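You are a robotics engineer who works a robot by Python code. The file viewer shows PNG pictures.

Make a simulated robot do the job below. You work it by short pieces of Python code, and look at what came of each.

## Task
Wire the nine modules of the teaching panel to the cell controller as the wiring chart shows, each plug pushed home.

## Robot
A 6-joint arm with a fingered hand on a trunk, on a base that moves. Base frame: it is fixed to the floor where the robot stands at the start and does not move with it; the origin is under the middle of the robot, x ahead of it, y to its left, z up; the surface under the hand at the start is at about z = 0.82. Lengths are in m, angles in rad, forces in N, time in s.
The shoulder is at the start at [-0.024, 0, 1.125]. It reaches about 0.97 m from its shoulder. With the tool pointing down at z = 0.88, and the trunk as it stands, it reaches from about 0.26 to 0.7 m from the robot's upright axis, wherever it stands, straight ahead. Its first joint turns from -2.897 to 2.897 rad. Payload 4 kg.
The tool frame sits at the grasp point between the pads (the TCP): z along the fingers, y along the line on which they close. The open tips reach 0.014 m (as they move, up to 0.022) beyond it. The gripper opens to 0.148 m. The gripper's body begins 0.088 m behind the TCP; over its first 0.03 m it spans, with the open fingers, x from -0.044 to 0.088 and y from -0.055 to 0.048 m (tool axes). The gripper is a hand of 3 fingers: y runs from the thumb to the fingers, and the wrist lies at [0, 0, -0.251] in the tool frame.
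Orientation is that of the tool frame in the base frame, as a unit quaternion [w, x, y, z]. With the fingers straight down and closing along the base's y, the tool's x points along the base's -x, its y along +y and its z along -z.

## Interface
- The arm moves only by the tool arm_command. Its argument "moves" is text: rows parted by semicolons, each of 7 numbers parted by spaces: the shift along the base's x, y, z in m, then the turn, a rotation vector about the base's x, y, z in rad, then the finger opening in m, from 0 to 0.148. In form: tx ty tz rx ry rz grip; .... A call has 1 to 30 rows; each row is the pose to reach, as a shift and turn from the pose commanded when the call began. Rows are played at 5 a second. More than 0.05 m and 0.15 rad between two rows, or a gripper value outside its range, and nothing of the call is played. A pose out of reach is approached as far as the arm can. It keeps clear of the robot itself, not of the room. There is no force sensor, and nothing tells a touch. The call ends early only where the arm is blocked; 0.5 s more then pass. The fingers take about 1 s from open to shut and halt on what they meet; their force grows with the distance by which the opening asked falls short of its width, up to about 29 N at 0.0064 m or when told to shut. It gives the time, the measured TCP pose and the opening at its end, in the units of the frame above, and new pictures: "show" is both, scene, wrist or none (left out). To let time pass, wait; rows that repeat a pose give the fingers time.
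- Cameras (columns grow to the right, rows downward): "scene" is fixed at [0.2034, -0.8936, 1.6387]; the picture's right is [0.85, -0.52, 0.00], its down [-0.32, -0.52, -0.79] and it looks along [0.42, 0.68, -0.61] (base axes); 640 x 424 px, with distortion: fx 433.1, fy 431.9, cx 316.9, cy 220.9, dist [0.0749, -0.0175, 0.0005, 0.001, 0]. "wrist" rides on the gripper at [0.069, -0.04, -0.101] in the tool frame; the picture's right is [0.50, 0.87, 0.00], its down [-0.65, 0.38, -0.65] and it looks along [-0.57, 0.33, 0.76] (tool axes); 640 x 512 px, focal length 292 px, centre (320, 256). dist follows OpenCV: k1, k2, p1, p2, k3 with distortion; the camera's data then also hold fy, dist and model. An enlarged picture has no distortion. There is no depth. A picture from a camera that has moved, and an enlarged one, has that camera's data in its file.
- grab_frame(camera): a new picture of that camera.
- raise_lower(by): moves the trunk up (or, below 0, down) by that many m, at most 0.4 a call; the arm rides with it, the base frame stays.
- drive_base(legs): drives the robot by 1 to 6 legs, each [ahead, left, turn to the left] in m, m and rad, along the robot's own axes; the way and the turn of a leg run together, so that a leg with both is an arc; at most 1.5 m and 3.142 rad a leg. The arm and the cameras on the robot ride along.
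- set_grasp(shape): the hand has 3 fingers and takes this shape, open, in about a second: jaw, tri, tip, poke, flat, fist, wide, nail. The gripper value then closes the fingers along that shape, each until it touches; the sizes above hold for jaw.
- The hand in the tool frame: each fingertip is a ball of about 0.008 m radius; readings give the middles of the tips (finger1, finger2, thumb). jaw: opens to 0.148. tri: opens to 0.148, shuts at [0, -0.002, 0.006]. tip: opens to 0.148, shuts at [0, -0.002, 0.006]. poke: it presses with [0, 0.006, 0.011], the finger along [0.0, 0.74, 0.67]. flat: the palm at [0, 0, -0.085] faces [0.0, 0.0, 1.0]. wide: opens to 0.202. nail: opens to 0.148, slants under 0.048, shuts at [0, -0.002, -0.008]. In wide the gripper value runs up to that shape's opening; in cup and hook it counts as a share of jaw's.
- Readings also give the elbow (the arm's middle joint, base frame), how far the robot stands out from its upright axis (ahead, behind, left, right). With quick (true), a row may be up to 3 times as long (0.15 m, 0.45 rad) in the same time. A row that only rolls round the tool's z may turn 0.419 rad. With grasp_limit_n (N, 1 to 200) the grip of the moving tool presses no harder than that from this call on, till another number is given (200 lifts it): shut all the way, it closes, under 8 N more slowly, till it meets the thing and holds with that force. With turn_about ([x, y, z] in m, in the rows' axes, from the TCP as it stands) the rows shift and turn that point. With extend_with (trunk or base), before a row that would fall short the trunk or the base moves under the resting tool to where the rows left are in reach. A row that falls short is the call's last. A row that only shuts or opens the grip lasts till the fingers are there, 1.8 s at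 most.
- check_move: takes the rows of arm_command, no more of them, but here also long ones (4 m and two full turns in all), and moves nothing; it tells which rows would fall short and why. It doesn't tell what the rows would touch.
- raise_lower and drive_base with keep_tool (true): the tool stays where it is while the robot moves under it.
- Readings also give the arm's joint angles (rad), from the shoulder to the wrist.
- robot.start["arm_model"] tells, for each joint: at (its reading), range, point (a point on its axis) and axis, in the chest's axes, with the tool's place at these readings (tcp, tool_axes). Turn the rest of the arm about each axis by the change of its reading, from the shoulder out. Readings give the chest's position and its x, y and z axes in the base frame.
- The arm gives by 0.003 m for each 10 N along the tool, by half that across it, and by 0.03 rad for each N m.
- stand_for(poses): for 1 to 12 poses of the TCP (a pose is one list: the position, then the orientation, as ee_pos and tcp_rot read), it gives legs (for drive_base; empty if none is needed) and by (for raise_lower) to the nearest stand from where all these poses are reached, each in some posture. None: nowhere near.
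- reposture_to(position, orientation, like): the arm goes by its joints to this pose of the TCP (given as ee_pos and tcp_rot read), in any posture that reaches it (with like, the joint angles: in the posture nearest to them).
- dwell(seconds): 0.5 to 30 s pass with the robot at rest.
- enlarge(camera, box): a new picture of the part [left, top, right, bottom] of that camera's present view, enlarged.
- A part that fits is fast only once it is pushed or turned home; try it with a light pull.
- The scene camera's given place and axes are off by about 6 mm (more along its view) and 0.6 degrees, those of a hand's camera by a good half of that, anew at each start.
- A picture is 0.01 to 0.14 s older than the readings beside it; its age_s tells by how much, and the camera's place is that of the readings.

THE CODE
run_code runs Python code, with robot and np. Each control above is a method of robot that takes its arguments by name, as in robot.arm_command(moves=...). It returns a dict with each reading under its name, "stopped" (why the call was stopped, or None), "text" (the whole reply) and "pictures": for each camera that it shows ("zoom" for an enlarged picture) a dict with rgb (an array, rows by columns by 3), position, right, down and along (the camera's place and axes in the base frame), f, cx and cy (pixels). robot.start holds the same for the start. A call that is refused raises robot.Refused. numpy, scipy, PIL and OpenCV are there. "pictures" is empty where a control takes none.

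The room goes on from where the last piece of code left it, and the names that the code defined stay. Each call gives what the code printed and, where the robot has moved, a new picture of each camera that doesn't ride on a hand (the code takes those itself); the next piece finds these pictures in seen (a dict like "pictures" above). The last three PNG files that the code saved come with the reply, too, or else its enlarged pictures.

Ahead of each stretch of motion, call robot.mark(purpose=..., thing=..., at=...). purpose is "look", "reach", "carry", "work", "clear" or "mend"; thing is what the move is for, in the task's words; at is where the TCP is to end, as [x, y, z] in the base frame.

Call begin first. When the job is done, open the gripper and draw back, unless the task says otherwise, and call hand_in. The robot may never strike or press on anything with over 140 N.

Request:
begin()

```text
The code runs in /workdir/runs/start0.
time: 0.0
ee_pos: [0.2937, -0.2612, 1.2264]
tcp_rot: [0.001, 0.0, 1.0, 0.0]
finger_gap: 0.1478
shape: jaw
fingertips: [[0.071, 0.0419, 0.0061], [-0.0709, 0.0409, 0.0061], [-0.0002, -0.082, 0.0065]]
joint angles: [0.773, -0.026, 0.0, 1.662, 0.094, 1.412, -2.354]
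elbow: [0.0438, -0.0193, 1.4947]
trunk travel left (down, up): [-0.275, 0.042]
robot x, y, heading: [-0.0038, 0.0005, 0.003]
stands out: [0.377, 0.278, 0.351, 0.353]
chest position: [-0.0542, 0.0011, 1.1306]
chest axes: [[0.9912, 0.0, -0.1322], [0.0, 1.0, 0.0], [0.1322, 0.0, 0.9912]]
at 0 s; pictures: scene
```

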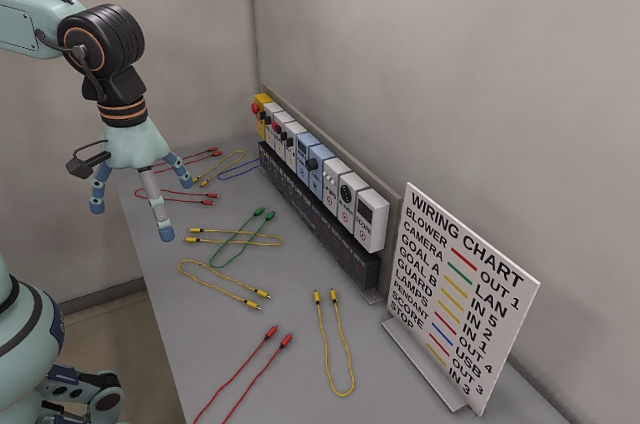

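```python
from PIL import Image
import json
print({k:(v if k!='pictures' else None) for k,v in robot.start.items()})
def save(p,name):
    Image.fromarray(np.asarray(p['rgb']).astype(np.uint8)).save(name)
r=robot.grab_frame(camera='wrist'); print(r['text']); w0=r['pictures']['wrist']; save(w0,'w0.png')
print({k:v for k,v in w0.items() if k!='rgb'})
r=robot.enlarge(camera='scene',box=[380,170,560,424]); save(r['pictures']['zoom'],'z1.png')
print({k:v for k,v in r['pictures']['zoom'].items() if k!='rgb'}, r['pictures']['zoom']['rgb'].shape)
r=robot.enlarge(camera='scene',box=[240,80,400,310]); save(r['pictures']['zoom'],'z2.png')
```

```text
{'stopped': None, 'text': 'time: 0.0\nee_pos: [0.2937, -0.2612, 1.2264]\ntcp_rot: [0.001, 0.0, 1.0, 0.0]\nfinger_gap: 0.1478\nshape: jaw\nfingertips: [[0.071, 0.0419, 0.0061], [-0.0709, 0.0409, 0.0061], [-0.0002, -0.082, 0.0065]]\njoint angles: [0.773, -0.026, 0.0, 1.662, 0.094, 1.412, -2.354]\nelbow: [0.0438, -0.0193, 1.4947]\ntrunk travel left (down, up): [-0.275, 0.042]\nrobot x, y, heading: [-0.0038, 0.0005, 0.003]\nstands out: [0.377, 0.278, 0.351, 0.353]\nchest position: [-0.0542, 0.0011, 1.1306]\nchest axes: [[0.9912, 0.0, -0.1322], [0.0, 1.0, 0.0], [0.1322, 0.0, 0.9912]]', 'time': 0.0, 'ee_pos': [0.2937, -0.2612, 1.2264], 'tcp_rot': [0.001, 0.0, 1.0, 0.0], 'finger_gap': 0.1478, 'shape': 'jaw', 'fingertips': [[0.071, 0.0419, 0.0061], [-0.0709, 0.0409, 0.0061], [-0.0002, -0.082, 0.0065]], 'joint angles': [0.773, -0.026, 0.0, 1.662, 0.094, 1.412, -2.354], 'elbow': [0.0438, -0.0193, 1.4947], 'trunk travel left (down, up)': [-0.275, 0.042], 'robot x, y, heading': [-0.0038, 0.0005, 0.003], 'stands out': [0.377, 0.278, 0.351, 0.353], 'chest position': [-0.0542, 0.0011, 1.1306], 'chest axes': [[0.9912, 0.0, -0.1322], [0.0, 1.0, 0.0],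 [0.1322, 0.0, 0.9912]], 'pictures': None, 'arm_model': {'at': [0.77283, -0.02688, 0.0, 1.66086, 0.09407, 1.41249, -2.3541], 'range': [[-2.86234, 2.86234], [-1.46608, 2.05949], [0.0, 0.0], [0.03491, 2.56563], [-2.86234, 2.86234], [-2.00713, 2.00713], [-3.00197, 3.00197]], 'point': [[0.03, 0.0, -0.1675], [0.03, 0.0, 0.0], [0.0278, 0.0021, 0.1123], [0.05, -0.0195, 0.3753], [0.1308, -0.0982, 0.4062], [0.2987, -0.262, 0.3914], [0.308, -0.262, 0.322]], 'axis': [[0.0, 0.0, -1.0], [0.6981, 0.716, 0.0], [0.0, 0.0, 0.0], [0.6981, 0.716, 0.0], [0.7146, -0.6967, -0.0632], [0.6993, 0.7087, 0.0937], [0.1329, -0.0001, -0.9911]], 'slides': [False, False, False, False, False, False, False], 'tcp': [0.332, -0.262, 0.1429], 'tool_axes': [[-0.9911, -0.0002, -0.1329], [-0.0001, 1.0, -0.0002], [0.1329, -0.0001, -0.9911]]}}
taken
{'position': array([ 0.2245, -0.3015,  1.3289]), 'right': array([-5.007e-01,  8.656e-01,  8.000e-04]), 'down': array([0.6543, 0.3778, 0.655 ]), 'along': array([ 0.5667,  0.3286, -0.7556]), 'f': 291.7, 'cx': 320.0, 'cy': 256.0, 'age_s': 0.043}
{'position': array([ 0.2034, -0.8936,  1.6387]), 'right': array([ 0.8523, -0.5231,  0.    ]), 'down': array([-0.3182, -0.5184, -0.7937]), 'along': array([ 0.4152,  0.6765, -0.6083]), 'f': 728.6, 'cx': 84.5, 'cy': 85.6, 'age_s': 0.027} (422, 640, 3)
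at 0 s; pictures: w0.png, z1.png, z2.png
```

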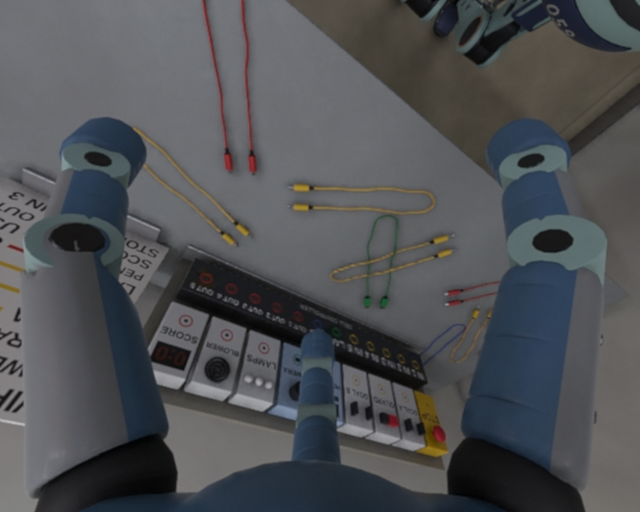

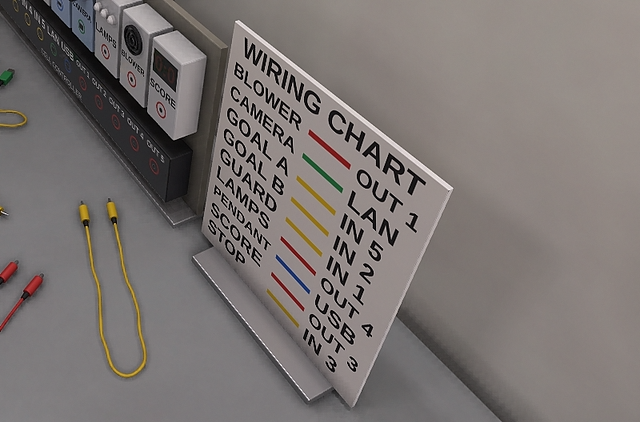

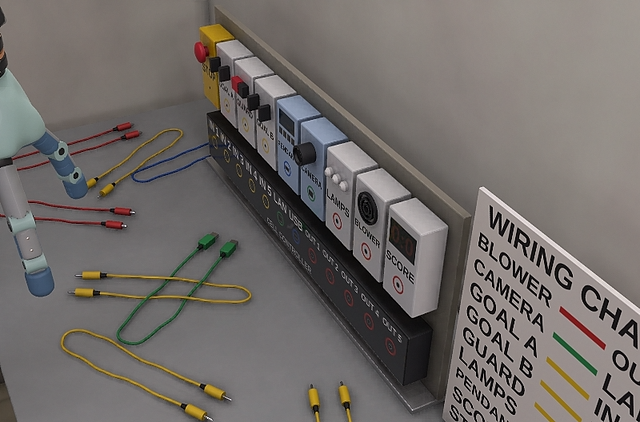

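```python
def zoom(cam,box,name=None):
    r=robot.enlarge(camera=cam,box=list(box)); p=r['pictures']['zoom']
    if name: save(p,name)
    return p
zA=zoom('scene',[120,130,280,236],'z1.png')
zB=zoom('scene',[160,195,320,320],'z2.png')
zC=zoom('scene',[180,280,390,424],'z3.png')
```

```text
at 0 s; pictures: z1.png, z2.png, z3.png
```

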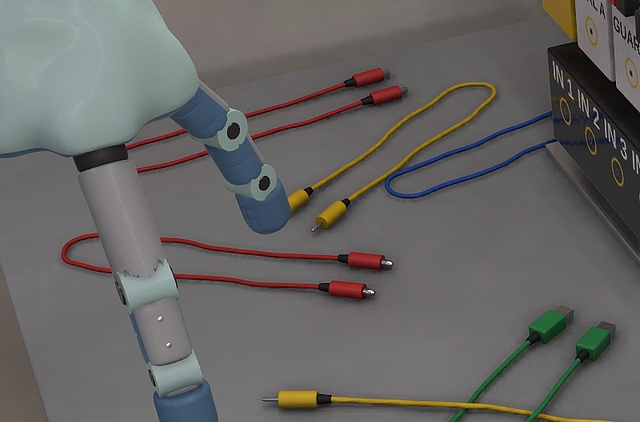

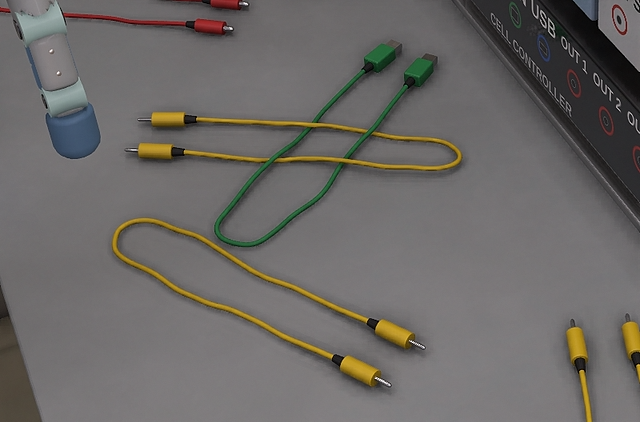

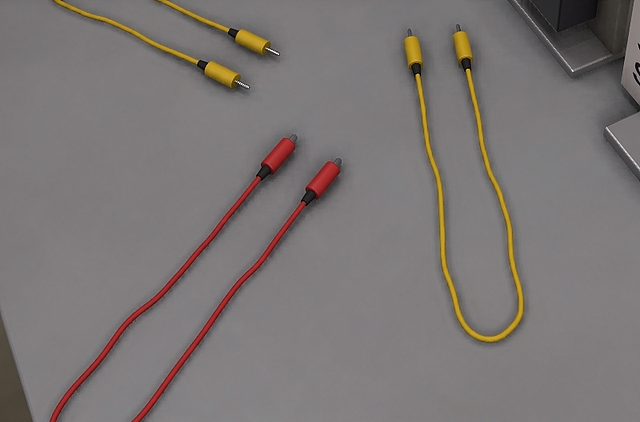

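```python
wA=zoom('wrist',[140,250,320,420],'z1.png')
wB=zoom('wrist',[300,300,480,470],'z2.png')
wC=zoom('wrist',[270,160,510,370],'z3.png')
```

```text
at 0 s; pictures: z1.png, z2.png, z3.png
```

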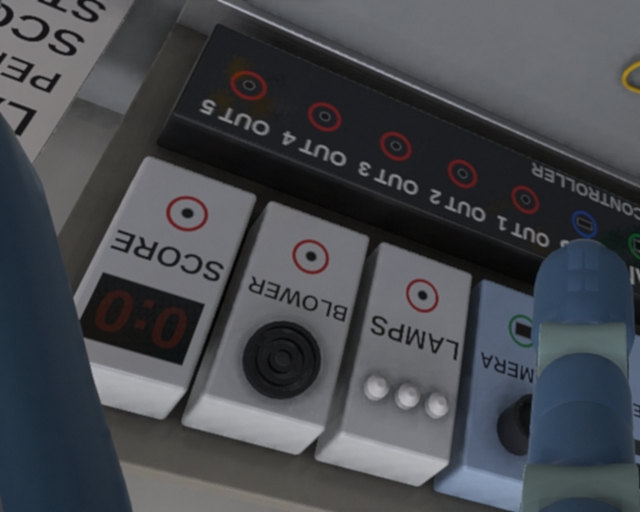

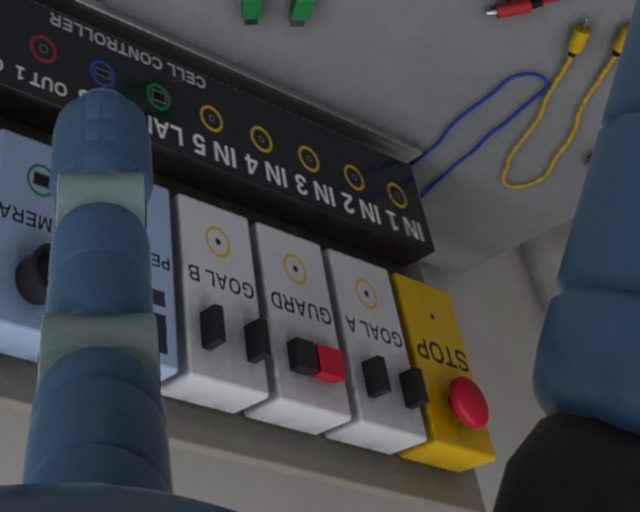

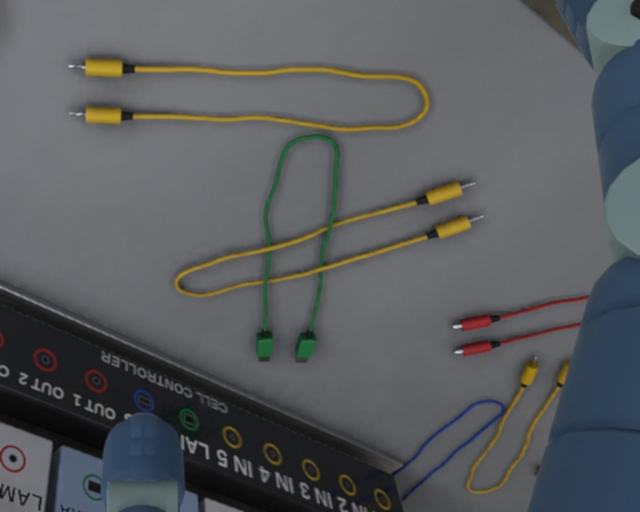

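```python
sA=zoom('scene',[300,170,400,290],'z1.png')
sB=zoom('scene',[245,85,335,215],'z2.png')
sC=zoom('scene',[270,140,370,240],'z3.png')
for p in (sA,sB,sC,wA,wB,wC,zA,zB,zC): print(p['f'],p['cx'],p['cy'],p['rgb'].shape)
print(seen.keys() if 'seen' in globals() else None)
```

```text
1522.1 204.1 179.2 (422, 640, 3)
1413.4 407.6 441.7 (422, 640, 3)
1827.0 307.0 341.5 (422, 640, 3)
878.5 591.1 18.1 (512, 640, 3)
878.5 109.2 -132.5 (512, 640, 3)
711.2 149.3 234.1 (512, 640, 3)
1726.0 780.6 362.1 (422, 640, 3)
1463.8 577.6 87.8 (422, 640, 3)
1291.5 413.9 -175.4 (422, 640, 3)
dict_keys(['scene'])
at 0 s; pictures: z1.png, z2.png, z3.png
```

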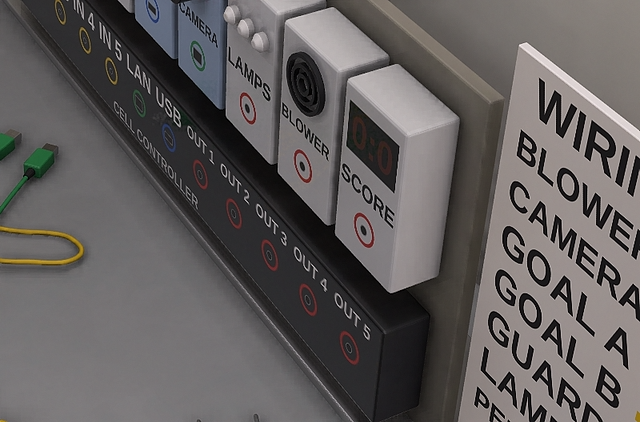

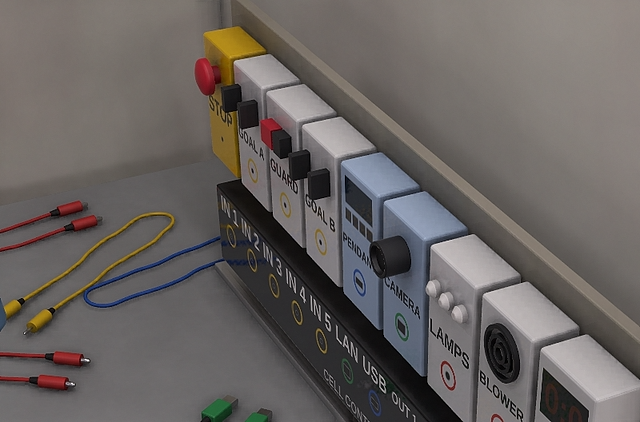

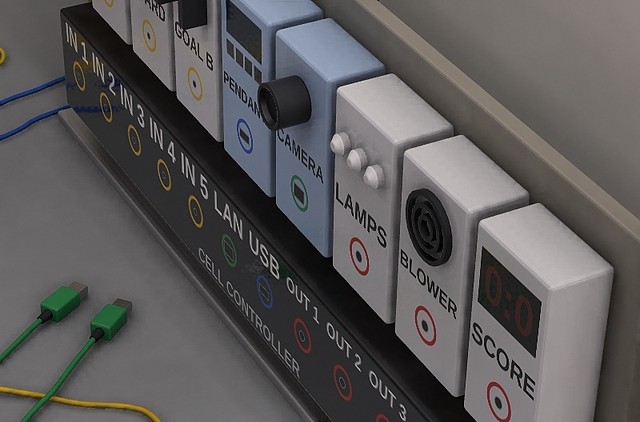

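```python
import cv2
from scipy.spatial.transform import Rotation as Rot
from scipy.optimize import least_squares
np.set_printoptions(precision=4,suppress=True,linewidth=160)
def camR(p): return np.stack([p['right'],p['down'],p['along']],1)
def ray(p,u,v):
    d=camR(p)@np.array([(u-p['cx'])/p['f'],(v-p['cy'])/p['f'],1.0]); return np.array(p['position'],float),d/np.linalg.norm(d)
def proj(p,X):
    c=(np.asarray(X)-p['position'])@camR(p); return np.stack([p['cx']+p['f']*c[...,0]/c[...,2],p['cy']+p['f']*c[...,1]/c[...,2]],-1)
def tri(obs):
    A=np.zeros((3,3));b=np.zeros(3);rs=[ray(*o) for o in obs]
    for o,d in rs:
        M=np.eye(3)-np.outer(d,d);A+=M;b+=M@o
    X=np.linalg.solve(A,b)
    return X,[np.linalg.norm(np.cross(X-o,d)) for o,d in rs]
def onz(p,u,v,z):
    o,d=ray(p,u,v);return o+d*(z-o[2])/d[2]
pairs={
'SCORE':[(sA,364,230),(wA,187,213)],'BLOWER':[(sA,303,166),(wA,311,256)],'LAMPS':[(sA,248,108),(wA,422,295)],
'CAMERA':[(sA,198,56),(wA,523,331)],
'GOALB':[(sB,321,242),(wB,218,241)],'GUARD':[(sB,286,204),(wB,294,268)],'GOALA':[(sB,253,170),(wB,366,293)],'STOP':[(sB,222,139),(wB,432,316)],
'OUT5':[(sA,349,348),(wA,248,85)],'OUT4':[(sA,308,300),(wA,324,116)],'OUT3':[(sA,270,255),(wA,395,146)],'OUT2':[(sA,234,213),(wA,462,173)],'OUT1':[(sA,200,174),(wA,525,199)],
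'USB':[(sA,169,137),(wA,584,223)],'LAN':[(sC,229,249),(wB,158,96)],'IN5':[(sC,196,210),(wB,210,118)],'IN4':[(sC,165,174),(wB,260,139)],'IN3':[(sC,135,139),(wB,308,158)],'IN2':[(sC,107,107),(wB,354,177)],'IN1':[(sC,80,75),(wB,397,195)]}
S0={}
for k,o in pairs.items():
    X,e=tri(o);S0[k]=X;print(k,X,np.round(e,4))
print('plugs')
pl={'Y1a':[(zB,392,334),(wC,103,116)],'Y1b':[(zB,361,370),(wC,103,68)],'Y2a':[(zB,168,119),(wC,453,226)],'Y2b':[(zB,155,151),(wC,444,192)],'Ga':[(zB,381,58),(wC,305,347)],'Gb':[(zB,421,70),(wC,264,346)],
'R2a':[(zA,366,260),(wC,477,348)],'R2b':[(zA,346,290),(wC,476,322)]}
for k,o in pl.items():
    X,e=tri(o);print(k,X,np.round(e,4))
```

```text
SCORE [ 0.6924 -0.2968  1.019 ] [0.0061 0.0061]
BLOWER [ 0.6949 -0.2228  1.0217] [0.0056 0.0056]
LAMPS [ 0.6967 -0.1503  1.0253] [0.0049 0.0049]
CAMERA [ 0.6982 -0.0791  1.0291] [0.0046 0.0046]
GOALB [0.7013 0.061  1.0358] [0.0025 0.0025]
GUARD [0.7028 0.1281 1.0402] [0.0012 0.0012]
GOALA [0.7042 0.1958 1.0434] [0.0004 0.0004]
STOP [0.7041 0.2604 1.0476] [0.0003 0.0003]
OUT5 [ 0.6921 -0.2931  0.913 ] [0.0076 0.0076]
OUT4 [ 0.6939 -0.24    0.9153] [0.0072 0.0072]
OUT3 [ 0.6958 -0.1873  0.9182] [0.007 0.007]
OUT2 [ 0.697  -0.1353  0.921 ] [0.0063 0.0063]
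OUT1 [ 0.6977 -0.0842  0.9244] [0.006 0.006]
USB [ 0.6991 -0.0336  0.9274] [0.0052 0.0052]
LAN [0.6994 0.0158 0.9316] [0.0047 0.0047]
IN5 [0.6999 0.0638 0.9357] [0.0041 0.0041]
IN4 [0.7011 0.1122 0.9388] [0.0039 0.0039]
IN3 [0.702  0.1609 0.9416] [0.003 0.003]
IN2 [0.7035 0.2097 0.9439] [0.0029 0.0029]
IN1 [0.7039 0.2562 0.9479] [0.002 0.002]
plugs
Y1a [ 0.483  -0.1905  0.8524] [0.0109 0.0109]
Y1b [ 0.45   -0.2075  0.8477] [0.0101 0.0101]
Y2a [0.4155 0.0919 0.8876] [0.009 0.009]
Y2b [0.3957 0.0666 0.8803] [0.0098 0.0098]
Ga [0.6053 0.0915 0.8767] [0.0075 0.0075]
Gb [0.6292 0.0613 0.872 ] [0.0065 0.0065]
R2a [0.5083 0.2077 0.9023] [0.0055 0.0055]
R2b [0.4824 0.1792 0.9021] [0.0066 0.0066]
at 0 s; pictures: none, as the robot has not moved
```

```python
sH=zoom('scene',[50,90,230,250],'z1.png')
wP=zoom('wrist',[280,170,350,226],'z2.png')
wG=zoom('wrist',[345,270,415,326],'z3.png')
for k,o in pl.items():
    print(k,onz(*o[0],0.827),onz(*o[1],0.827))
```

```text
Y1a [ 0.4809 -0.1762  0.827 ] [ 0.5094 -0.1799  0.827 ]
Y1b [ 0.4462 -0.1964  0.827 ] [ 0.4711 -0.1999  0.827 ]
Y2a [0.424  0.1604 0.827 ] [0.4518 0.1551 0.827 ]
Y2b [0.3997 0.1235 0.827 ] [0.4271 0.1188 0.827 ]
Ga [0.6245 0.1445 0.827 ] [0.6567 0.1439 0.827 ]
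Gb [0.648  0.1081 0.827 ] [0.6775 0.1044 0.827 ]
R2a [0.535  0.3106 0.827 ] [0.5647 0.3066 0.827 ]
R2b [0.5053 0.2776 0.827 ] [0.5353 0.2738 0.827 ]
at 0 s; pictures: z1.png, z2.png, z3.png
```

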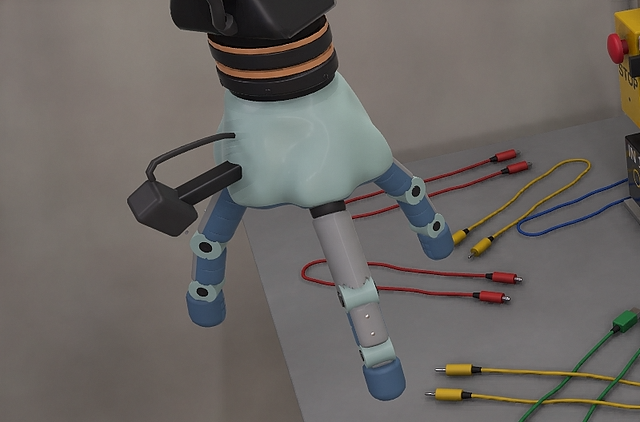

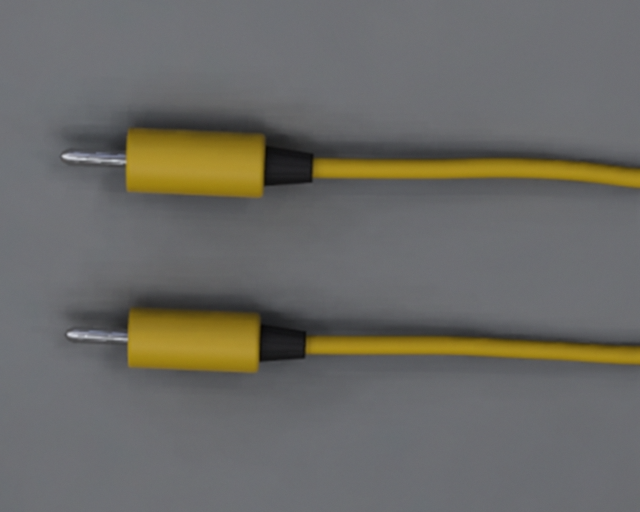

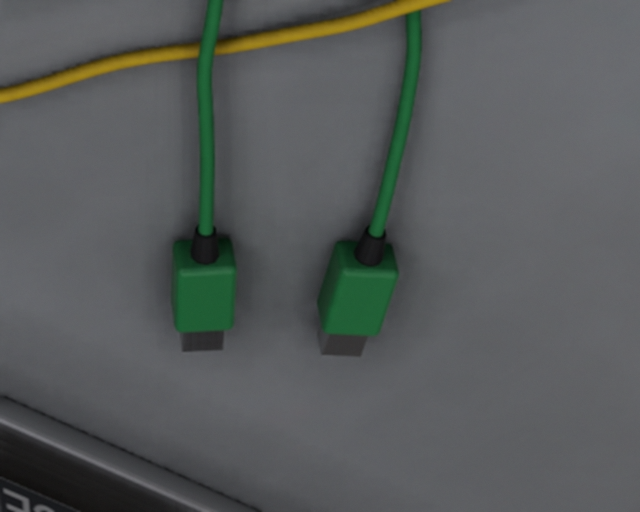

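```python
z=0.827
def d(p,a,b,z=0.827): return np.linalg.norm(onz(p,*a,z)-onz(p,*b,z))
print('body len',d(wP,(127,160),(265,165)),'pin',d(wP,(61,157),(127,159)),'relief',d(wP,(265,165),(313,167)))
o,dd=ray(wP,195,162);dist=np.linalg.norm(onz(wP,195,162,z)-o);dep=dist*dd@wP['along']
print(dist,dep,'diam',65/wP['f']*dep,'pin',14/wP['f']*dep,'cable',19/wP['f']*dep)
print('green w',d(wG,(174,285),(235,285),0.834),'len',d(wG,(205,255),(203,330),0.834))
def perturb(p,x):
    q=dict(p);R=Rot.from_rotvec(x[3:6]).as_matrix()
    q['position']=np.array(p['position'])+x[:3]
    for k in('right','down','along'):q[k]=R@p[k]
    return q
tips=np.array(robot.start['fingertips']);R0=Rot.from_quat(np.roll(robot.start['tcp_rot'],-1)).as_matrix();P0=np.array(robot.start['ee_pos'])
tw=P0+tips@R0.T
print(proj(sH,tw),proj(w0,tw))
names=list(pairs);pn=list(pl)
def res(x):
    xs,xw=x[:6],x[6:12];zt=x[12];zm,zc=x[13],x[14];r=[]
    r+=list(xs[:3]/0.006)+list(xs[3:]/0.0105)+list(xw[:3]/0.0035)+list(xw[3:]/0.007)+[(zt-0.827)/0.01]
    i=15
    for k in names+pn:
        ob=pairs[k] if k in pairs else pl[k]
        zz=zt if k in pl else (zm if names.index(k)<8 else zc)
        X=np.array([x[i],x[i+1],zz]);i+=2
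        for (p,u,v),xx in zip(ob,(xs,xw)):
            r+=list((proj(perturb(p,xx),X)-[u,v])/1.5)
    return np.array(r)
x0=np.r_[np.zeros(12),0.827,1.02,0.92,np.concatenate([S0[k][:2] for k in names]),np.concatenate([onz(*pl[k][0],0.827)[:2] for k in pn])]
sol=least_squares(res,x0);print(sol.x[:15],np.sqrt(np.mean(sol.fun**2)))
for j,k in enumerate(names+pn):print(k,sol.x[15+2*j:17+2*j])
print(proj(perturb(sH,sol.x[:6]),tw),proj(perturb(w0,sol.x[6:12]),tw))
```

```text
body len 0.028548249284082085 pin 0.013625038591787196 relief 0.009950351319428476
0.5681939945305533 0.5521866557872801 diam 0.01345786750137728 pin 0.0028986176156812603 cable 0.003933838192710282
green w 0.017310081819956948 len 0.03284925895470369
[[242.7119 307.7288]
 [462.5241 244.1936]
 [415.8851 376.8842]] [[514.0663 144.5109]
 [320.0711 335.6016]
 [128.3913 143.2783]]
[ 0.0074  0.0012  0.0024 -0.0062 -0.009  -0.0105 -0.0025 -0.0004 -0.0008 -0.0027  0.0012 -0.0012  0.8266  1.0061  0.8958] 0.3110607564297001
SCORE [ 0.7177 -0.296 ]
BLOWER [ 0.7237 -0.2176]
LAMPS [ 0.7299 -0.1392]
CAMERA [ 0.7361 -0.0606]
GOALB [0.7479 0.097 ]
GUARD [0.7548 0.1756]
GOALA [0.7606 0.255 ]
STOP [0.7659 0.3337]
OUT5 [ 0.7179 -0.2921]
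OUT4 [ 0.7221 -0.2359]
OUT3 [ 0.727  -0.1795]
OUT2 [ 0.7311 -0.1231]
OUT1 [ 0.7352 -0.0667]
USB [ 0.7397 -0.0104]
LAN [0.7443 0.0465]
IN5 [0.7491 0.1027]
IN4 [0.7535 0.1588]
IN3 [0.7576 0.2156]
IN2 [0.7618 0.2722]
IN1 [0.7665 0.3297]
Y1a [ 0.5043 -0.1822]
Y1b [ 0.468  -0.2022]
Y2a [0.4488 0.1517]
Y2b [0.4242 0.1154]
Ga [0.651  0.1382]
Gb [0.6733 0.1004]
R2a [0.5612 0.3014]
R2b [0.5315 0.2687]
[[210.7523 313.3165]
 [434.7924 249.3128]
 [385.6627 384.17  ]] [[510.7043 152.3255]
 [319.3026 339.487 ]
 [128.7946 151.3349]]
at 0 s; pictures: none, as the robot has not moved
```

```python
XS=sol.x[:6].copy();XW=sol.x[6:12].copy()
full=zoom('scene',[0,0,640,424])
def topview(p,z=0.824,x0=0.2,x1=1.05,y0=-0.8,y1=0.9,res=0.0015):
    xs=np.arange(x1,x0,-res);ys=np.arange(y1,y0,-res)
    X,Y=np.meshgrid(xs,ys,indexing='ij');P=np.stack([X,Y,np.full_like(X,z)],-1)
    uv=proj(p,P).astype(np.float32)
    im=cv2.remap(np.asarray(p['rgb']).astype(np.uint8),uv[...,0]-0.5,uv[...,1]-0.5,cv2.INTER_CUBIC)
    return im,(x1,y1,res)
def grid(im,g,step=0.1):
    x1,y1,res=g;im=im.copy()
    for x in np.arange(np.ceil((x1-im.shape[0]*res)/step)*step,x1,step):
        r=int((x1-x)/res);cv2.line(im,(0,r),(im.shape[1],r),(255,255,255),1);cv2.putText(im,'%.2f'%x,(2,r-2),0,0.4,(0,255,255),1)
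    for y in np.arange(np.ceil((y1-im.shape[1]*res)/step)*step,y1,step):
        c=int((y1-y)/res);cv2.line(im,(c,0),(c,im.shape[0]),(255,255,255),1);cv2.putText(im,'%.2f'%y,(c+2,12),0,0.4,(0,255,255),1)
    return im
im,g=topview(perturb(full,XS))
for b in ([100,100,320,245],[140,190,400,360]):
    p=zoom('scene',b);im2,_=topview(perturb(p,XS));m=cv2.erode((im2.sum(2)>0).astype(np.uint8),np.ones((5,5)))>0;im[m]=im2[m]
Image.fromarray(grid(im,g)).save('z1.png')
im,g=topview(perturb(w0,XW));Image.fromarray(grid(im,g)).save('z2.png')
```

```text
at 0 s; pictures: z1.png, z2.png
```

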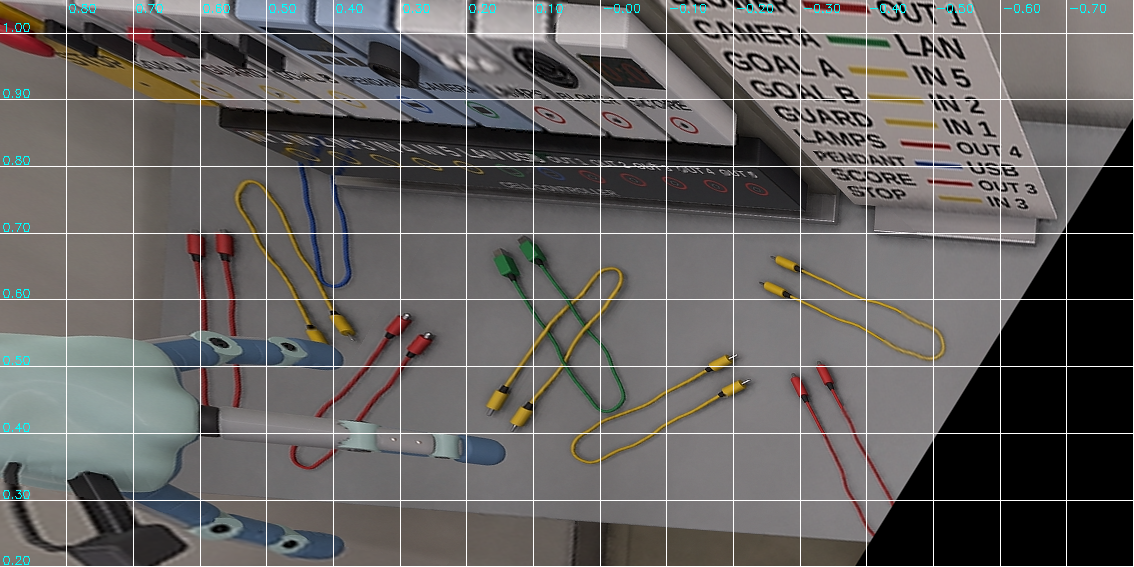

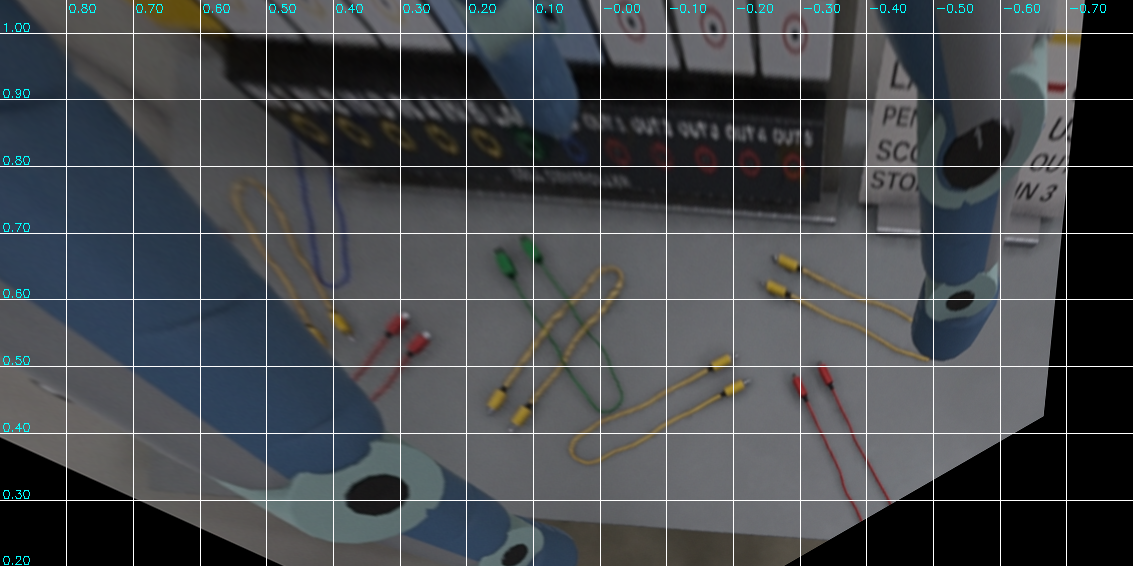

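```python
AM=robot.start['arm_model']
def rv(v): return Rot.from_rotvec(v).as_matrix()
def q2R(q): return Rot.from_quat(np.roll(q,-1)).as_matrix()
def R2q(R): return np.roll(Rot.from_matrix(R).as_quat(),1)
AX=np.array(AM['axis']);PT=np.array(AM['point']);AT=np.array(AM['at']);RG=np.array(AM['range'])
def fk(q,chest,pts=False):
    R=np.eye(3);t=np.zeros(3);out=[]
    for i in range(7):
        out.append(R@PT[i]+t)
        if i==2: continue
        Ri=rv(AX[i]/np.linalg.norm(AX[i])*(q[i]-AT[i]));ti=PT[i]-Ri@PT[i]
        t=R@ti+t;R=R@Ri
    p=R@np.array(AM['tcp'])+t;Rt=R@np.array(AM['tool_axes']).T
    cp,cR=chest
    if pts: return [cp+cR@o for o in out]+[cp+cR@p]
    return cp+cR@p,cR@Rt
def chest_of(r): return np.array(r['chest position']),np.array(r['chest axes']).T
CH=chest_of(robot.start);print(fk(robot.start['joint angles'],CH))
idx=[0,1,3,4,5,6]
def ik(p,R,q0,chest):
    def f(x):
        q=np.zeros(7);q[idx]=x;pp,RR=fk(q,chest)
        return np.r_[pp-p,0.3*Rot.from_matrix(RR@R.T).as_rotvec()]
    s=least_squares(f,np.array(q0)[idx],method='lm');q=np.zeros(7);q[idx]=s.x
    return q,np.linalg.norm(s.fun)
def Gframe(az,pitch=0,roll=0):
    return rv([0,0,az])@rv([0,-pitch,0])@rv([roll,0,0])
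def toolR(G,t):
    gx,gy,gz=G.T
    z=np.sin(t)*gx-np.cos(t)*gz;u=np.cos(t)*gx+np.sin(t)*gz;v=-gy
    c,s=np.cos(np.pi/6),np.sin(np.pi/6)
    return np.stack([c*u-s*v,s*u+c*v,z],1)
T=np.radians(50);AZ=np.radians(-4.4)
def sols(p,R,chest):
    out=[]
    for q5,q6 in((0,0.8),(0,-0.8),(1.5,0.8),(-1.5,0.8),(1.5,-0.8),(-1.5,-0.8)):
        q,e=ik(p,R,[0,0.5,0,1.3,q5,q6,1.0],chest)
        q=(q+np.pi)%(2*np.pi)-np.pi
        if e<1e-3 and q[3]>0 and not any(np.allclose(q,o,atol=0.01) for o in out): out.append(q)
    return out
for nm,p,az in(('R1',[0.475,-0.295,0.835],0.4),('OUT3',[0.70,-0.18,0.9],AZ),('SCORE',[0.69,-0.296,1.01],AZ),('OUT1',[0.71,-0.067,0.9],AZ),('BLOWER',[0.70,-0.218,1.01],AZ),('Y2',[0.43,0.12,0.835],2.5),('Y1',[0.47,-0.2,0.835],-1.1),('Y0',[0.62,-0.26,0.835],1.2),('R2',[0.54,0.27,0.835],-0.7)):
    print(nm,[np.round(np.degrees(q)).astype(int).tolist() for q in sols(np.array(p),toolR(Gframe(az),T),CH)])
print(robot.stand_for(poses=[list([0.70,-0.18,0.9])+list(R2q(toolR(Gframe(AZ),T))),list([0.475,-0.295,0.835])+list(R2q(toolR(Gframe(0.4),T)))]))
```

```text
(array([ 0.2936, -0.261 ,  1.2276]), array([[-0.9999,  0.0003, -0.0004],
       [ 0.0002,  1.    ,  0.0009],
       [ 0.0004,  0.0008, -0.9999]]))
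R1 [[48, 51, 0, 103, 93, 51, -92], [48, 51, 0, 103, -87, -51, 88]]
OUT3 [[17, 46, 0, 90, -40, -17, 92]]
SCORE [[29, 40, 0, 81, -99, -21, 146], [29, 40, 0, 81, 81, 21, -34]]
OUT1 [[6, 45, 0, 93, -5, -16, 65]]
BLOWER [[21, 37, 0, 88, -88, -15, 139], [21, 37, 0, 88, 92, 15, -41]]
Y2 [[0, 59, 0, 74, -152, -84, 83], [0, 59, 0, 74, 28, 84, -97], [180, -130, 0, 74, 56, -146, 137]]
Y1 [[4, 44, 0, 120, -114, 45, -131], [4, 44, 0, 120, 66, -45, 49]]
Y0 []
R2 [[-42, 57, 0, 84, -74, 58, -161], [-42, 57, 0, 84, 106, -58, 19]]
{'stopped': None, 'text': 'legs: []\nby: 0.0', 'legs': [], 'by': 0.0, 'pictures': {}}
at 0 s; pictures: scene
```

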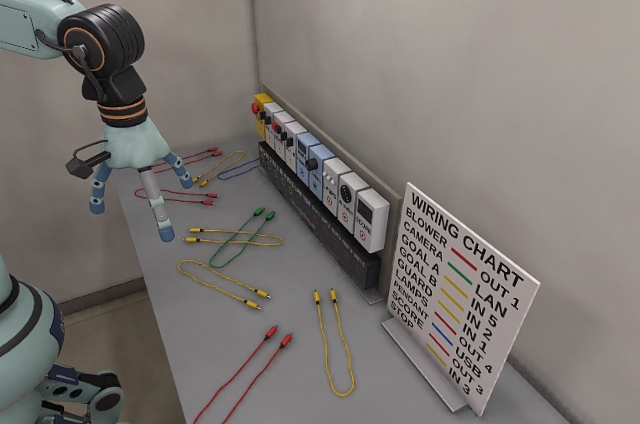

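```python
a=zoom('scene',[230,300,337,371],'z1.png')
b=zoom('wrist',[190,120,297,205],'z2.png')
print(a['f'],b['f'])
c=zoom('wrist',[280,300,360,420],'z3.png')
print(w0['position'],b['position'],b['along'])
```

```text
2601.0 1744.7
[ 0.2245 -0.3015  1.3289] [ 0.2245 -0.3015  1.3289] [ 0.5667  0.3286 -0.7556]
at 0 s; pictures: z1.png, z2.png, z3.png
```

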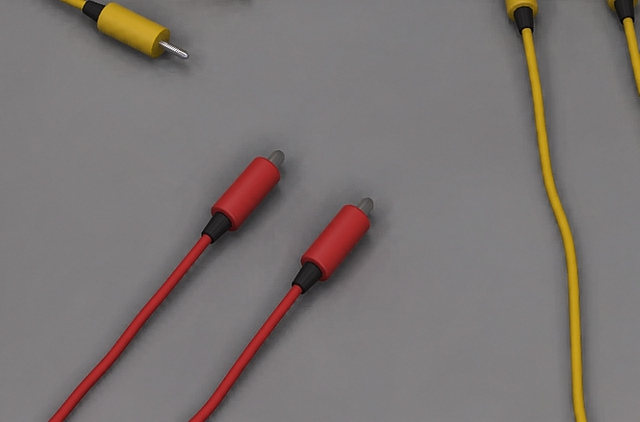

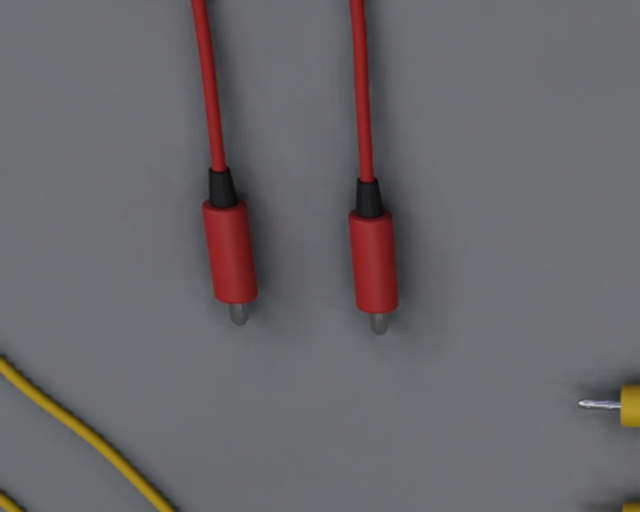

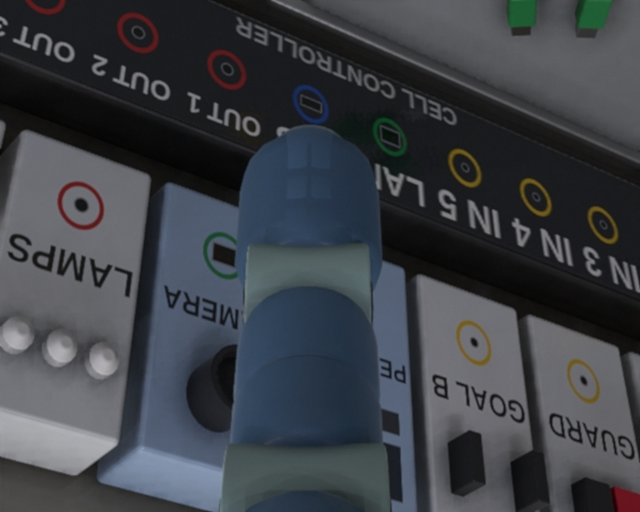

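```python
def circ(x,r,n=40):
    a=np.linspace(0,2*np.pi,n,endpoint=False);return np.stack([np.full(n,x),r*np.cos(a),r*np.sin(a)],1)
def box(x0,x1,w,h): return np.array([[x,y,z] for x in(x0,x1) for y in(-w/2,w/2) for z in(-h/2,h/2)])
DIM={'red':dict(L=0.028,r=0.0065,pl=0.011,pr=0.00275),'yellow':dict(L=0.028,r=0.0065,pl=0.014,pr=0.00175),
     'green':dict(L=0.03,w=0.016,h=0.014,pl=0.012,pw=0.0117,ph=0.008),'blue':dict(L=0.03,w=0.016,h=0.009,pl=0.012,pw=0.012,ph=0.0045)}
def parts(kind,D=None):
    D=D or DIM[kind];L=D['L']
    rel=np.r_[circ(-L,0.004),circ(-L-0.01,0.0028)]
    if 'r' in D:
        b=0.0005
        body=np.r_[circ(0,D['r']-b),circ(-b,D['r']),circ(-L+b,D['r']),circ(-L,D['r']-b)]
        pr=D['pr'];pin=np.concatenate([circ(0,pr)]+[circ(D['pl']-pr+pr*np.sin(a),pr*np.cos(a)) for a in np.linspace(0,1.55,5)])
    else:
        b=0.001
        body=np.r_[box(-L,0,D['w']-2*b,D['h']-2*b),box(-L+b,-b,D['w'],D['h']-2*b),box(-L+b,-b,D['w']-2*b,D['h'])];pin=box(0,D['pl'],D['pw'],D['ph'])
    return body,pin,rel
def colr(rgb,kind):
    a=np.asarray(rgb).astype(np.float32);R,G,B=a[...,0],a[...,1],a[...,2]
    if kind=='red': return R-np.maximum(G,B)-np.maximum(0,G-B)*1.5
    if kind=='yellow': return np.minimum(R,G*1.25)-B
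    if kind=='green': return G-np.maximum(R,B*0.9)
    if kind=='blue': return B-np.maximum(R,G)-np.maximum(0,G-R)*0.5
def hull(uv):
    i=cv2.convexHull(uv.astype(np.float32),returnPoints=False)[:,0];return uv[i]
def sdist(H,pts):
    A=H;B=np.roll(H,-1,0);E=B-A;l=np.linalg.norm(E,axis=1);k=l>1e-6;A=A[k];E=E[k];l=l[k]
    n=np.stack([E[:,1],-E[:,0]],1)/l[:,None]
    if np.mean(np.sum((A-H.mean(0))*n,1))<0:n=-n
    return (pts@n.T-np.sum(A*n,1)).max(1)
def edgepts(p,kind,X,G,thr=None,margin=0.004,exfinger=True):
    body,pin,rel=parts(kind);H=hull(proj(p,X+body@G.T));c=cv2.GaussianBlur(colr(p['rgb'],kind),(0,0),0.7)
    m=np.zeros(c.shape,np.uint8);cv2.fillConvexPoly(m,H.astype(np.int32),1)
    if m.sum()<10: return np.zeros((0,2))
    if thr is None: thr=0.4*np.percentile(c[m>0],75)
    c2=cv2.resize(c,None,fx=2,fy=2,interpolation=cv2.INTER_LINEAR)
    cs,_=cv2.findContours((c2>thr).astype(np.uint8),cv2.RETR_LIST,cv2.CHAIN_APPROX_NONE)
    if not cs: return np.zeros((0,2))
    pts=(np.concatenate([q[:,0] for q in cs])+0.5)/2
    sc=p['f']/((X-p['position'])@p['along'])
    k=np.abs(sdist(H,pts))<margin*sc
    k&=(pts[:,0]>2)&(pts[:,1]>2)&(pts[:,0]<c.shape[1]-2)&(pts[:,1]<c.shape[0]-2)
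    for part in (rel,pin): k&=sdist(hull(proj(p,X+part@G.T)),pts)>0.0008*sc
    if exfinger and kind!='blue':
        a=cv2.GaussianBlur(np.asarray(p['rgb']).astype(np.float32),(0,0),1.0);fm=((a[...,2]-a[...,0]>0.30*a[...,2])&(a[...,2]>a[...,1]+4)&(a[...,2]>25)).astype(np.uint8)
        dt=cv2.distanceTransform(1-fm,cv2.DIST_L2,3);k&=dt[np.clip(pts[:,1].astype(int),0,c.shape[0]-1),np.clip(pts[:,0].astype(int),0,c.shape[1]-1)]>max(3,0.0006*sc)
    pts=pts[k]
    return pts[::max(1,len(pts)//250)]
def fitplug(pics,kind,X,az,pitch=0,roll=0,free='xya',margins=(0.006,0.003,0.0015),prior=None,verbose=True):
    v=dict(x=X[0],y=X[1],z=X[2],a=az,p=pitch,r=roll,L=DIM[kind]['L'],R=DIM[kind].get('r',0),W=DIM[kind].get('w',0),H=DIM[kind].get('h',0))
    def get(x):
        w=dict(v);w.update(zip(free,x));D=dict(DIM[kind]);D['L']=w['L']
        if 'r' in D:D['r']=w['R']
        else: D['w']=w['W'];D['h']=w['H']
        return np.array([w['x'],w['y'],w['z']]),Gframe(w['a'],w['p'],w['r']),D,w
    x=np.array([v[k] for k in free],float)
    for mg in margins:
        X_,G_,_,_=get(x);E=[edgepts(p,kind,X_,G_,margin=mg) for p in pics]
        def f(x):
            X_,G_,D,w=get(x);b=X_+parts(kind,D)[0]@G_.T;r=[]
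            for p,e in zip(pics,E):
                if len(e): r.append(sdist(hull(proj(p,b)),e)/(p['f']/((X_-p['position'])@p['along']))*1000)
            if prior: r.append(np.array([(w[k]-m)/s*0.3 for k,(m,s) in prior.items()]))
            return np.concatenate(r)
        s=least_squares(f,x,loss='cauchy',f_scale=mg*150,x_scale=[0.05 if k in'apr' else 0.001 for k in free]);x=s.x
    X_,G_,D,w=get(x)
    if verbose: print(kind,'front',X_,'az %.1f pitch %.1f roll %.1f'%tuple(np.degrees([w['a'],w['p'],w['r']])),'med res mm %.2f'%np.median(np.abs(s.fun)),[len(e) for e in E],{k:round(w[k],5) for k in free if k in 'LRWH'})
    w['X']=X_;w['G']=G_;w['E']=E
    return w
def overlay(p,kind=None,X=None,G=None,E=None,im=None,col=(0,255,255)):
    im=np.asarray(p['rgb']).astype(np.uint8).copy() if im is None else im
    if kind:
        for part in parts(kind): cv2.polylines(im,[((hull(proj(p,X+part@G.T))-0.5)*16).astype(np.int32)],True,col,1,cv2.LINE_AA,4)
    if E is not None:
        for u,v in E: im[int(v),int(u)]=(255,0,255)
    return im
def show(ims,name):
    h=max(i.shape[0] for i in ims);Image.fromarray(np.concatenate([np.pad(i,((0,h-i.shape[0]),(0,0),(0,0))) for i in ims],1)).save(name)
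ZT=0.820
A_=perturb(a,XS);B_=perturb(b,XW);ia=ib=None
for (ua,ub) in (((265,172),(377,305)),((356,218),(236,297))):
    X=onz(A_,*ua,ZT+0.0065);w1=fitplug([A_],'red',X,0.4,free='xyaLR');ia=overlay(A_,'red',w1['X'],w1['G'],w1['E'][0],ia)
    X=onz(B_,*ub,ZT+0.0065);w2=fitplug([B_],'red',X,0.4,free='xyaLR');ib=overlay(B_,'red',w2['X'],w2['G'],w2['E'][0],ib)
show([ia,ib],'z1.png')
```

```text
red front [ 0.4813 -0.2942  0.8265] az 26.0 pitch 0.0 roll 0.0 med res mm 0.05 [251] {'L': np.float64(0.87425), 'R': np.float64(0.00617)}
red front [ 0.4811 -0.2934  0.8265] az 25.8 pitch 0.0 roll 0.0 med res mm 0.04 [412] {'L': np.float64(0.02755), 'R': np.float64(0.00619)}
red front [ 0.4997 -0.3323  0.8265] az 26.0 pitch 0.0 roll 0.0 med res mm 0.04 [263] {'L': np.float64(0.02753), 'R': np.float64(0.00623)}
red front [ 0.4996 -0.3315  0.8265] az 25.8 pitch 0.0 roll 0.0 med res mm 0.04 [419] {'L': np.float64(0.02784), 'R': np.float64(0.00619)}
at 0 s; pictures: z1.png
```

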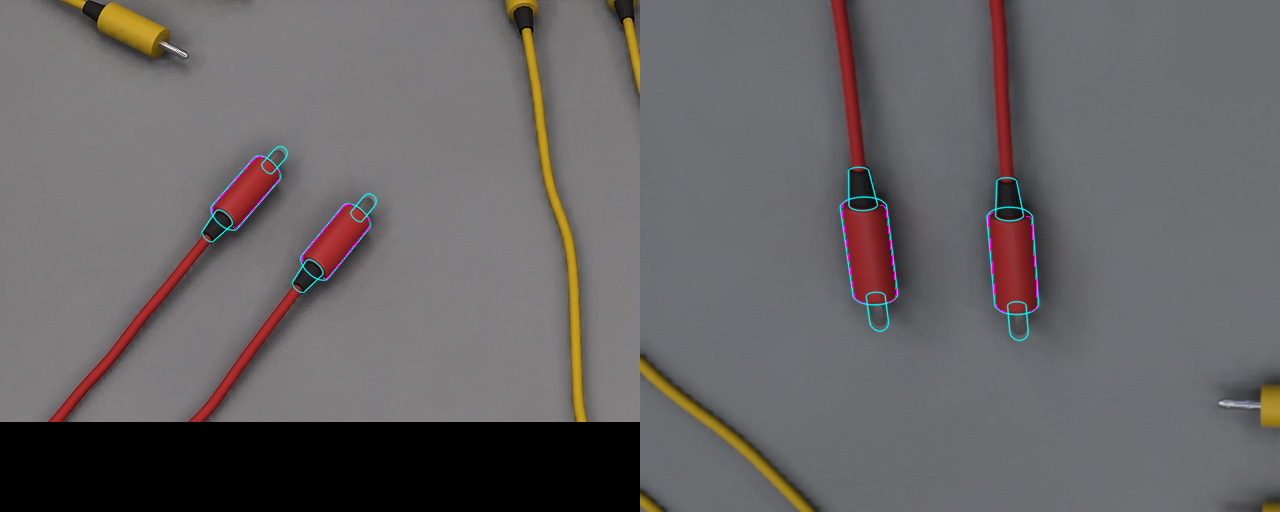

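```python
DIM['red'].update(pl=0.0095,r=0.0063);DIM['yellow'].update(r=0.0063)
U=np.array([np.cos(np.pi/6),np.sin(np.pi/6),0])
class St: pass
st=St();st.r=robot.start;st.p=np.array([0.2937,-0.2612,1.2272]);st.R=np.diag([-1.,1,-1]);st.g=0.148;st.log=[]
def meas(r=None):
    r=r or st.r;return np.array(r['ee_pos']),q2R(r['tcp_rot'])
def rlog(R): return Rot.from_matrix(R).as_rotvec()
def jpath(q0,q1,chest,n=60):
    return [fk(np.array(q0)+(np.array(q1)-np.array(q0))*s,chest) for s in np.linspace(0,1,n)]
def lpath(a,b,n=30):
    w=rlog(b[1]@a[1].T);return [(a[0]+(b[0]-a[0])*s,rv(w*s)@a[1]) for s in np.linspace(0,1,n)]
def pin_ends(path,a,b):
    n=len(path);d0=a[0]-path[0][0];d1=b[0]-path[-1][0];w0_=rlog(a[1]@path[0][1].T);w1_=rlog(b[1]@path[-1][1].T)
    return [(p+d0*(1-s)+d1*s,rv(w0_*(1-s)+w1_*s)@R) for (p,R),s in zip(path,np.linspace(0,1,n))]
def track(path,q0=None,chest=None):
    q=np.array(st.r['joint angles']) if q0 is None else q0;chest=chest or chest_of(st.r);Q=[];E=[]
    for p,R in path:
        q,e=ik(p,R,q,chest);Q.append(q);E.append(e)
    return np.array(Q),np.array(E)
def rows_of(path,v=0.04,w=0.13,qs=0.2,ease=True,minrows=1):
    Q,E=track(path)
    c=[0]+[max(np.linalg.norm(b[0]-a[0])/v,np.linalg.norm(rlog(b[1]@a[1].T))/w,np.abs(qb-qa).max()/qs,1e-9) for a,b,qa,qb in zip(path[:-1],path[1:],Q[:-1],Q[1:])]
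    s=np.cumsum(c);tot=s[-1]
    if ease and tot>1.5:
        n=int(np.ceil(tot+1.3));wt=np.ones(n);wt[0]=0.5;wt[-1]=0.3
        if n>3: wt[-2]=0.8
        while tot/wt.sum()>1.0: wt=np.insert(wt,1,1.0)
    else: wt=np.ones(max(minrows,int(np.ceil(tot))))
    ss=np.cumsum(wt)/wt.sum()*tot;out=[]
    for x in ss:
        i=min(max(np.searchsorted(s,x)-1,0),len(s)-2);f=np.clip((x-s[i])/(s[i+1]-s[i]),0,1);a,b=path[i],path[i+1]
        out.append((a[0]+(b[0]-a[0])*f,rv(rlog(b[1]@a[1].T)*f)@a[1]))
    return out,Q,E
def text_of(poses,grips):
    rows=[];prev=np.zeros(3)
    for (p,R),g in zip(poses,grips):
        w=rlog(R@st.R.T);n=np.linalg.norm(w)
        if n>1e-6:
            alt=w*(n-2*np.pi)/n
            if np.linalg.norm(alt-prev)<np.linalg.norm(w-prev): w=alt
        prev=w;rows.append(' '.join('%.5f'%x for x in np.r_[p-st.p,w,g]))
    return '; '.join(rows)
def report(r):
    p,R=meas(r)
    print('t %.1f'%r['time'],'stopped:',r['stopped'],'pos',p,'err mm',np.round((p-st.p)*1000,1),'deg',np.round(np.degrees(rlog(R@st.R.T)),2),'gap',r['finger_gap'],'q',np.round(np.degrees(r['joint angles'])).astype(int).tolist())
def play(poses,grips=None,**kw):
    if grips is None: grips=[st.g]*len(poses)
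    elif np.isscalar(grips): grips=list(np.linspace(st.g,grips,len(poses)+1)[1:])
    for i in range(0,len(poses),30):
        P,Gs=poses[i:i+30],grips[i:i+30]
        r=robot.arm_command(moves=text_of(P,Gs),**kw);st.r=r;st.g=Gs[-1]
        if r['stopped']:
            print(r['text']);report(r);st.p,st.R=meas(r);raise RuntimeError('stopped')
        st.p,st.R=P[-1][0].copy(),P[-1][1].copy();st.log.append((r,st.p,st.R))
    report(r);return r
def check(poses):
    sub=poses if len(poses)<=30 else [poses[int(i)] for i in np.linspace(0,len(poses)-1,30)]
    return robot.check_move(moves=text_of(sub,[st.g]*len(sub)))['text']
def summ(Q,E):
    D=np.degrees(Q);print('q start',np.round(D[0]).astype(int).tolist(),'end',np.round(D[-1]).astype(int).tolist(),'min|q6| %.0f'%np.abs(D[:,5]).min(),'limit margin %.0f'%np.degrees(np.minimum(Q-RG[:,0],RG[:,1]-Q)[:,idx].min()),'ikerr %.4f'%E.max())
def grasp_pose(X,G,t=None,back=0.0225,h=0.0025,r1=0.0167,zt=0.006):
    R=toolR(G,T if t is None else t);m=X-back*G[:,0]+np.array([0,0,h])
    return m-R@(-U*0.5*r1+np.array([0,0,zt])),R
T=np.radians(52)
Xp=np.array([0.4812,-0.2938,0.8265]);Gp=Gframe(np.radians(25.9))
gp=grasp_pose(Xp,Gp);hov=(gp[0]+np.array([0,0,0.07])-0.01*Gp[:,0],gp[1])
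q1,e=ik(*hov,np.radians([48,51,0,103,93,51,-92]),CH)
path=pin_ends(jpath(st.r['joint angles'],q1,CH),(st.p,st.R),hov)
rows,Q,E=rows_of(path);summ(Q,E);print(len(rows));print(np.array([p for p,_ in rows]));print(check(rows))
```

```text
q start [44, -1, 0, 95, 5, 81, -135] end [52, 43, 0, 105, 83, 57, -86] min|q6| 57 limit margin 34 ikerr 0.0000
20
[[ 0.3024 -0.2589  1.2155]
 [ 0.3191 -0.2545  1.1935]
 [ 0.3346 -0.2507  1.1732]
 [ 0.3492 -0.2475  1.1543]
 [ 0.3629 -0.2452  1.1366]
 [ 0.3758 -0.2439  1.1198]
 [ 0.3879 -0.2436  1.1037]
 [ 0.399  -0.2443  1.0882]
 [ 0.4093 -0.246   1.073 ]
 [ 0.4187 -0.2488  1.058 ]
 [ 0.4271 -0.2526  1.043 ]
 [ 0.4345 -0.2573  1.0279]
 [ 0.4408 -0.2628  1.0125]
 [ 0.446  -0.269   0.9968]
 [ 0.45   -0.2759  0.9807]
 [ 0.4527 -0.2832  0.9641]
 [ 0.454  -0.291   0.947 ]
 [ 0.454  -0.2989  0.9293]
 [ 0.453  -0.3054  0.9148]
 [ 0.4523 -0.3078  0.9093]]
every row is in reach
fingertips at the last pose, as now bent (base frame): [[0.502, -0.284, 0.97], [0.465, -0.381, 0.873], [0.403, -0.254, 0.873]]
at 0 s; pictures: scene
```

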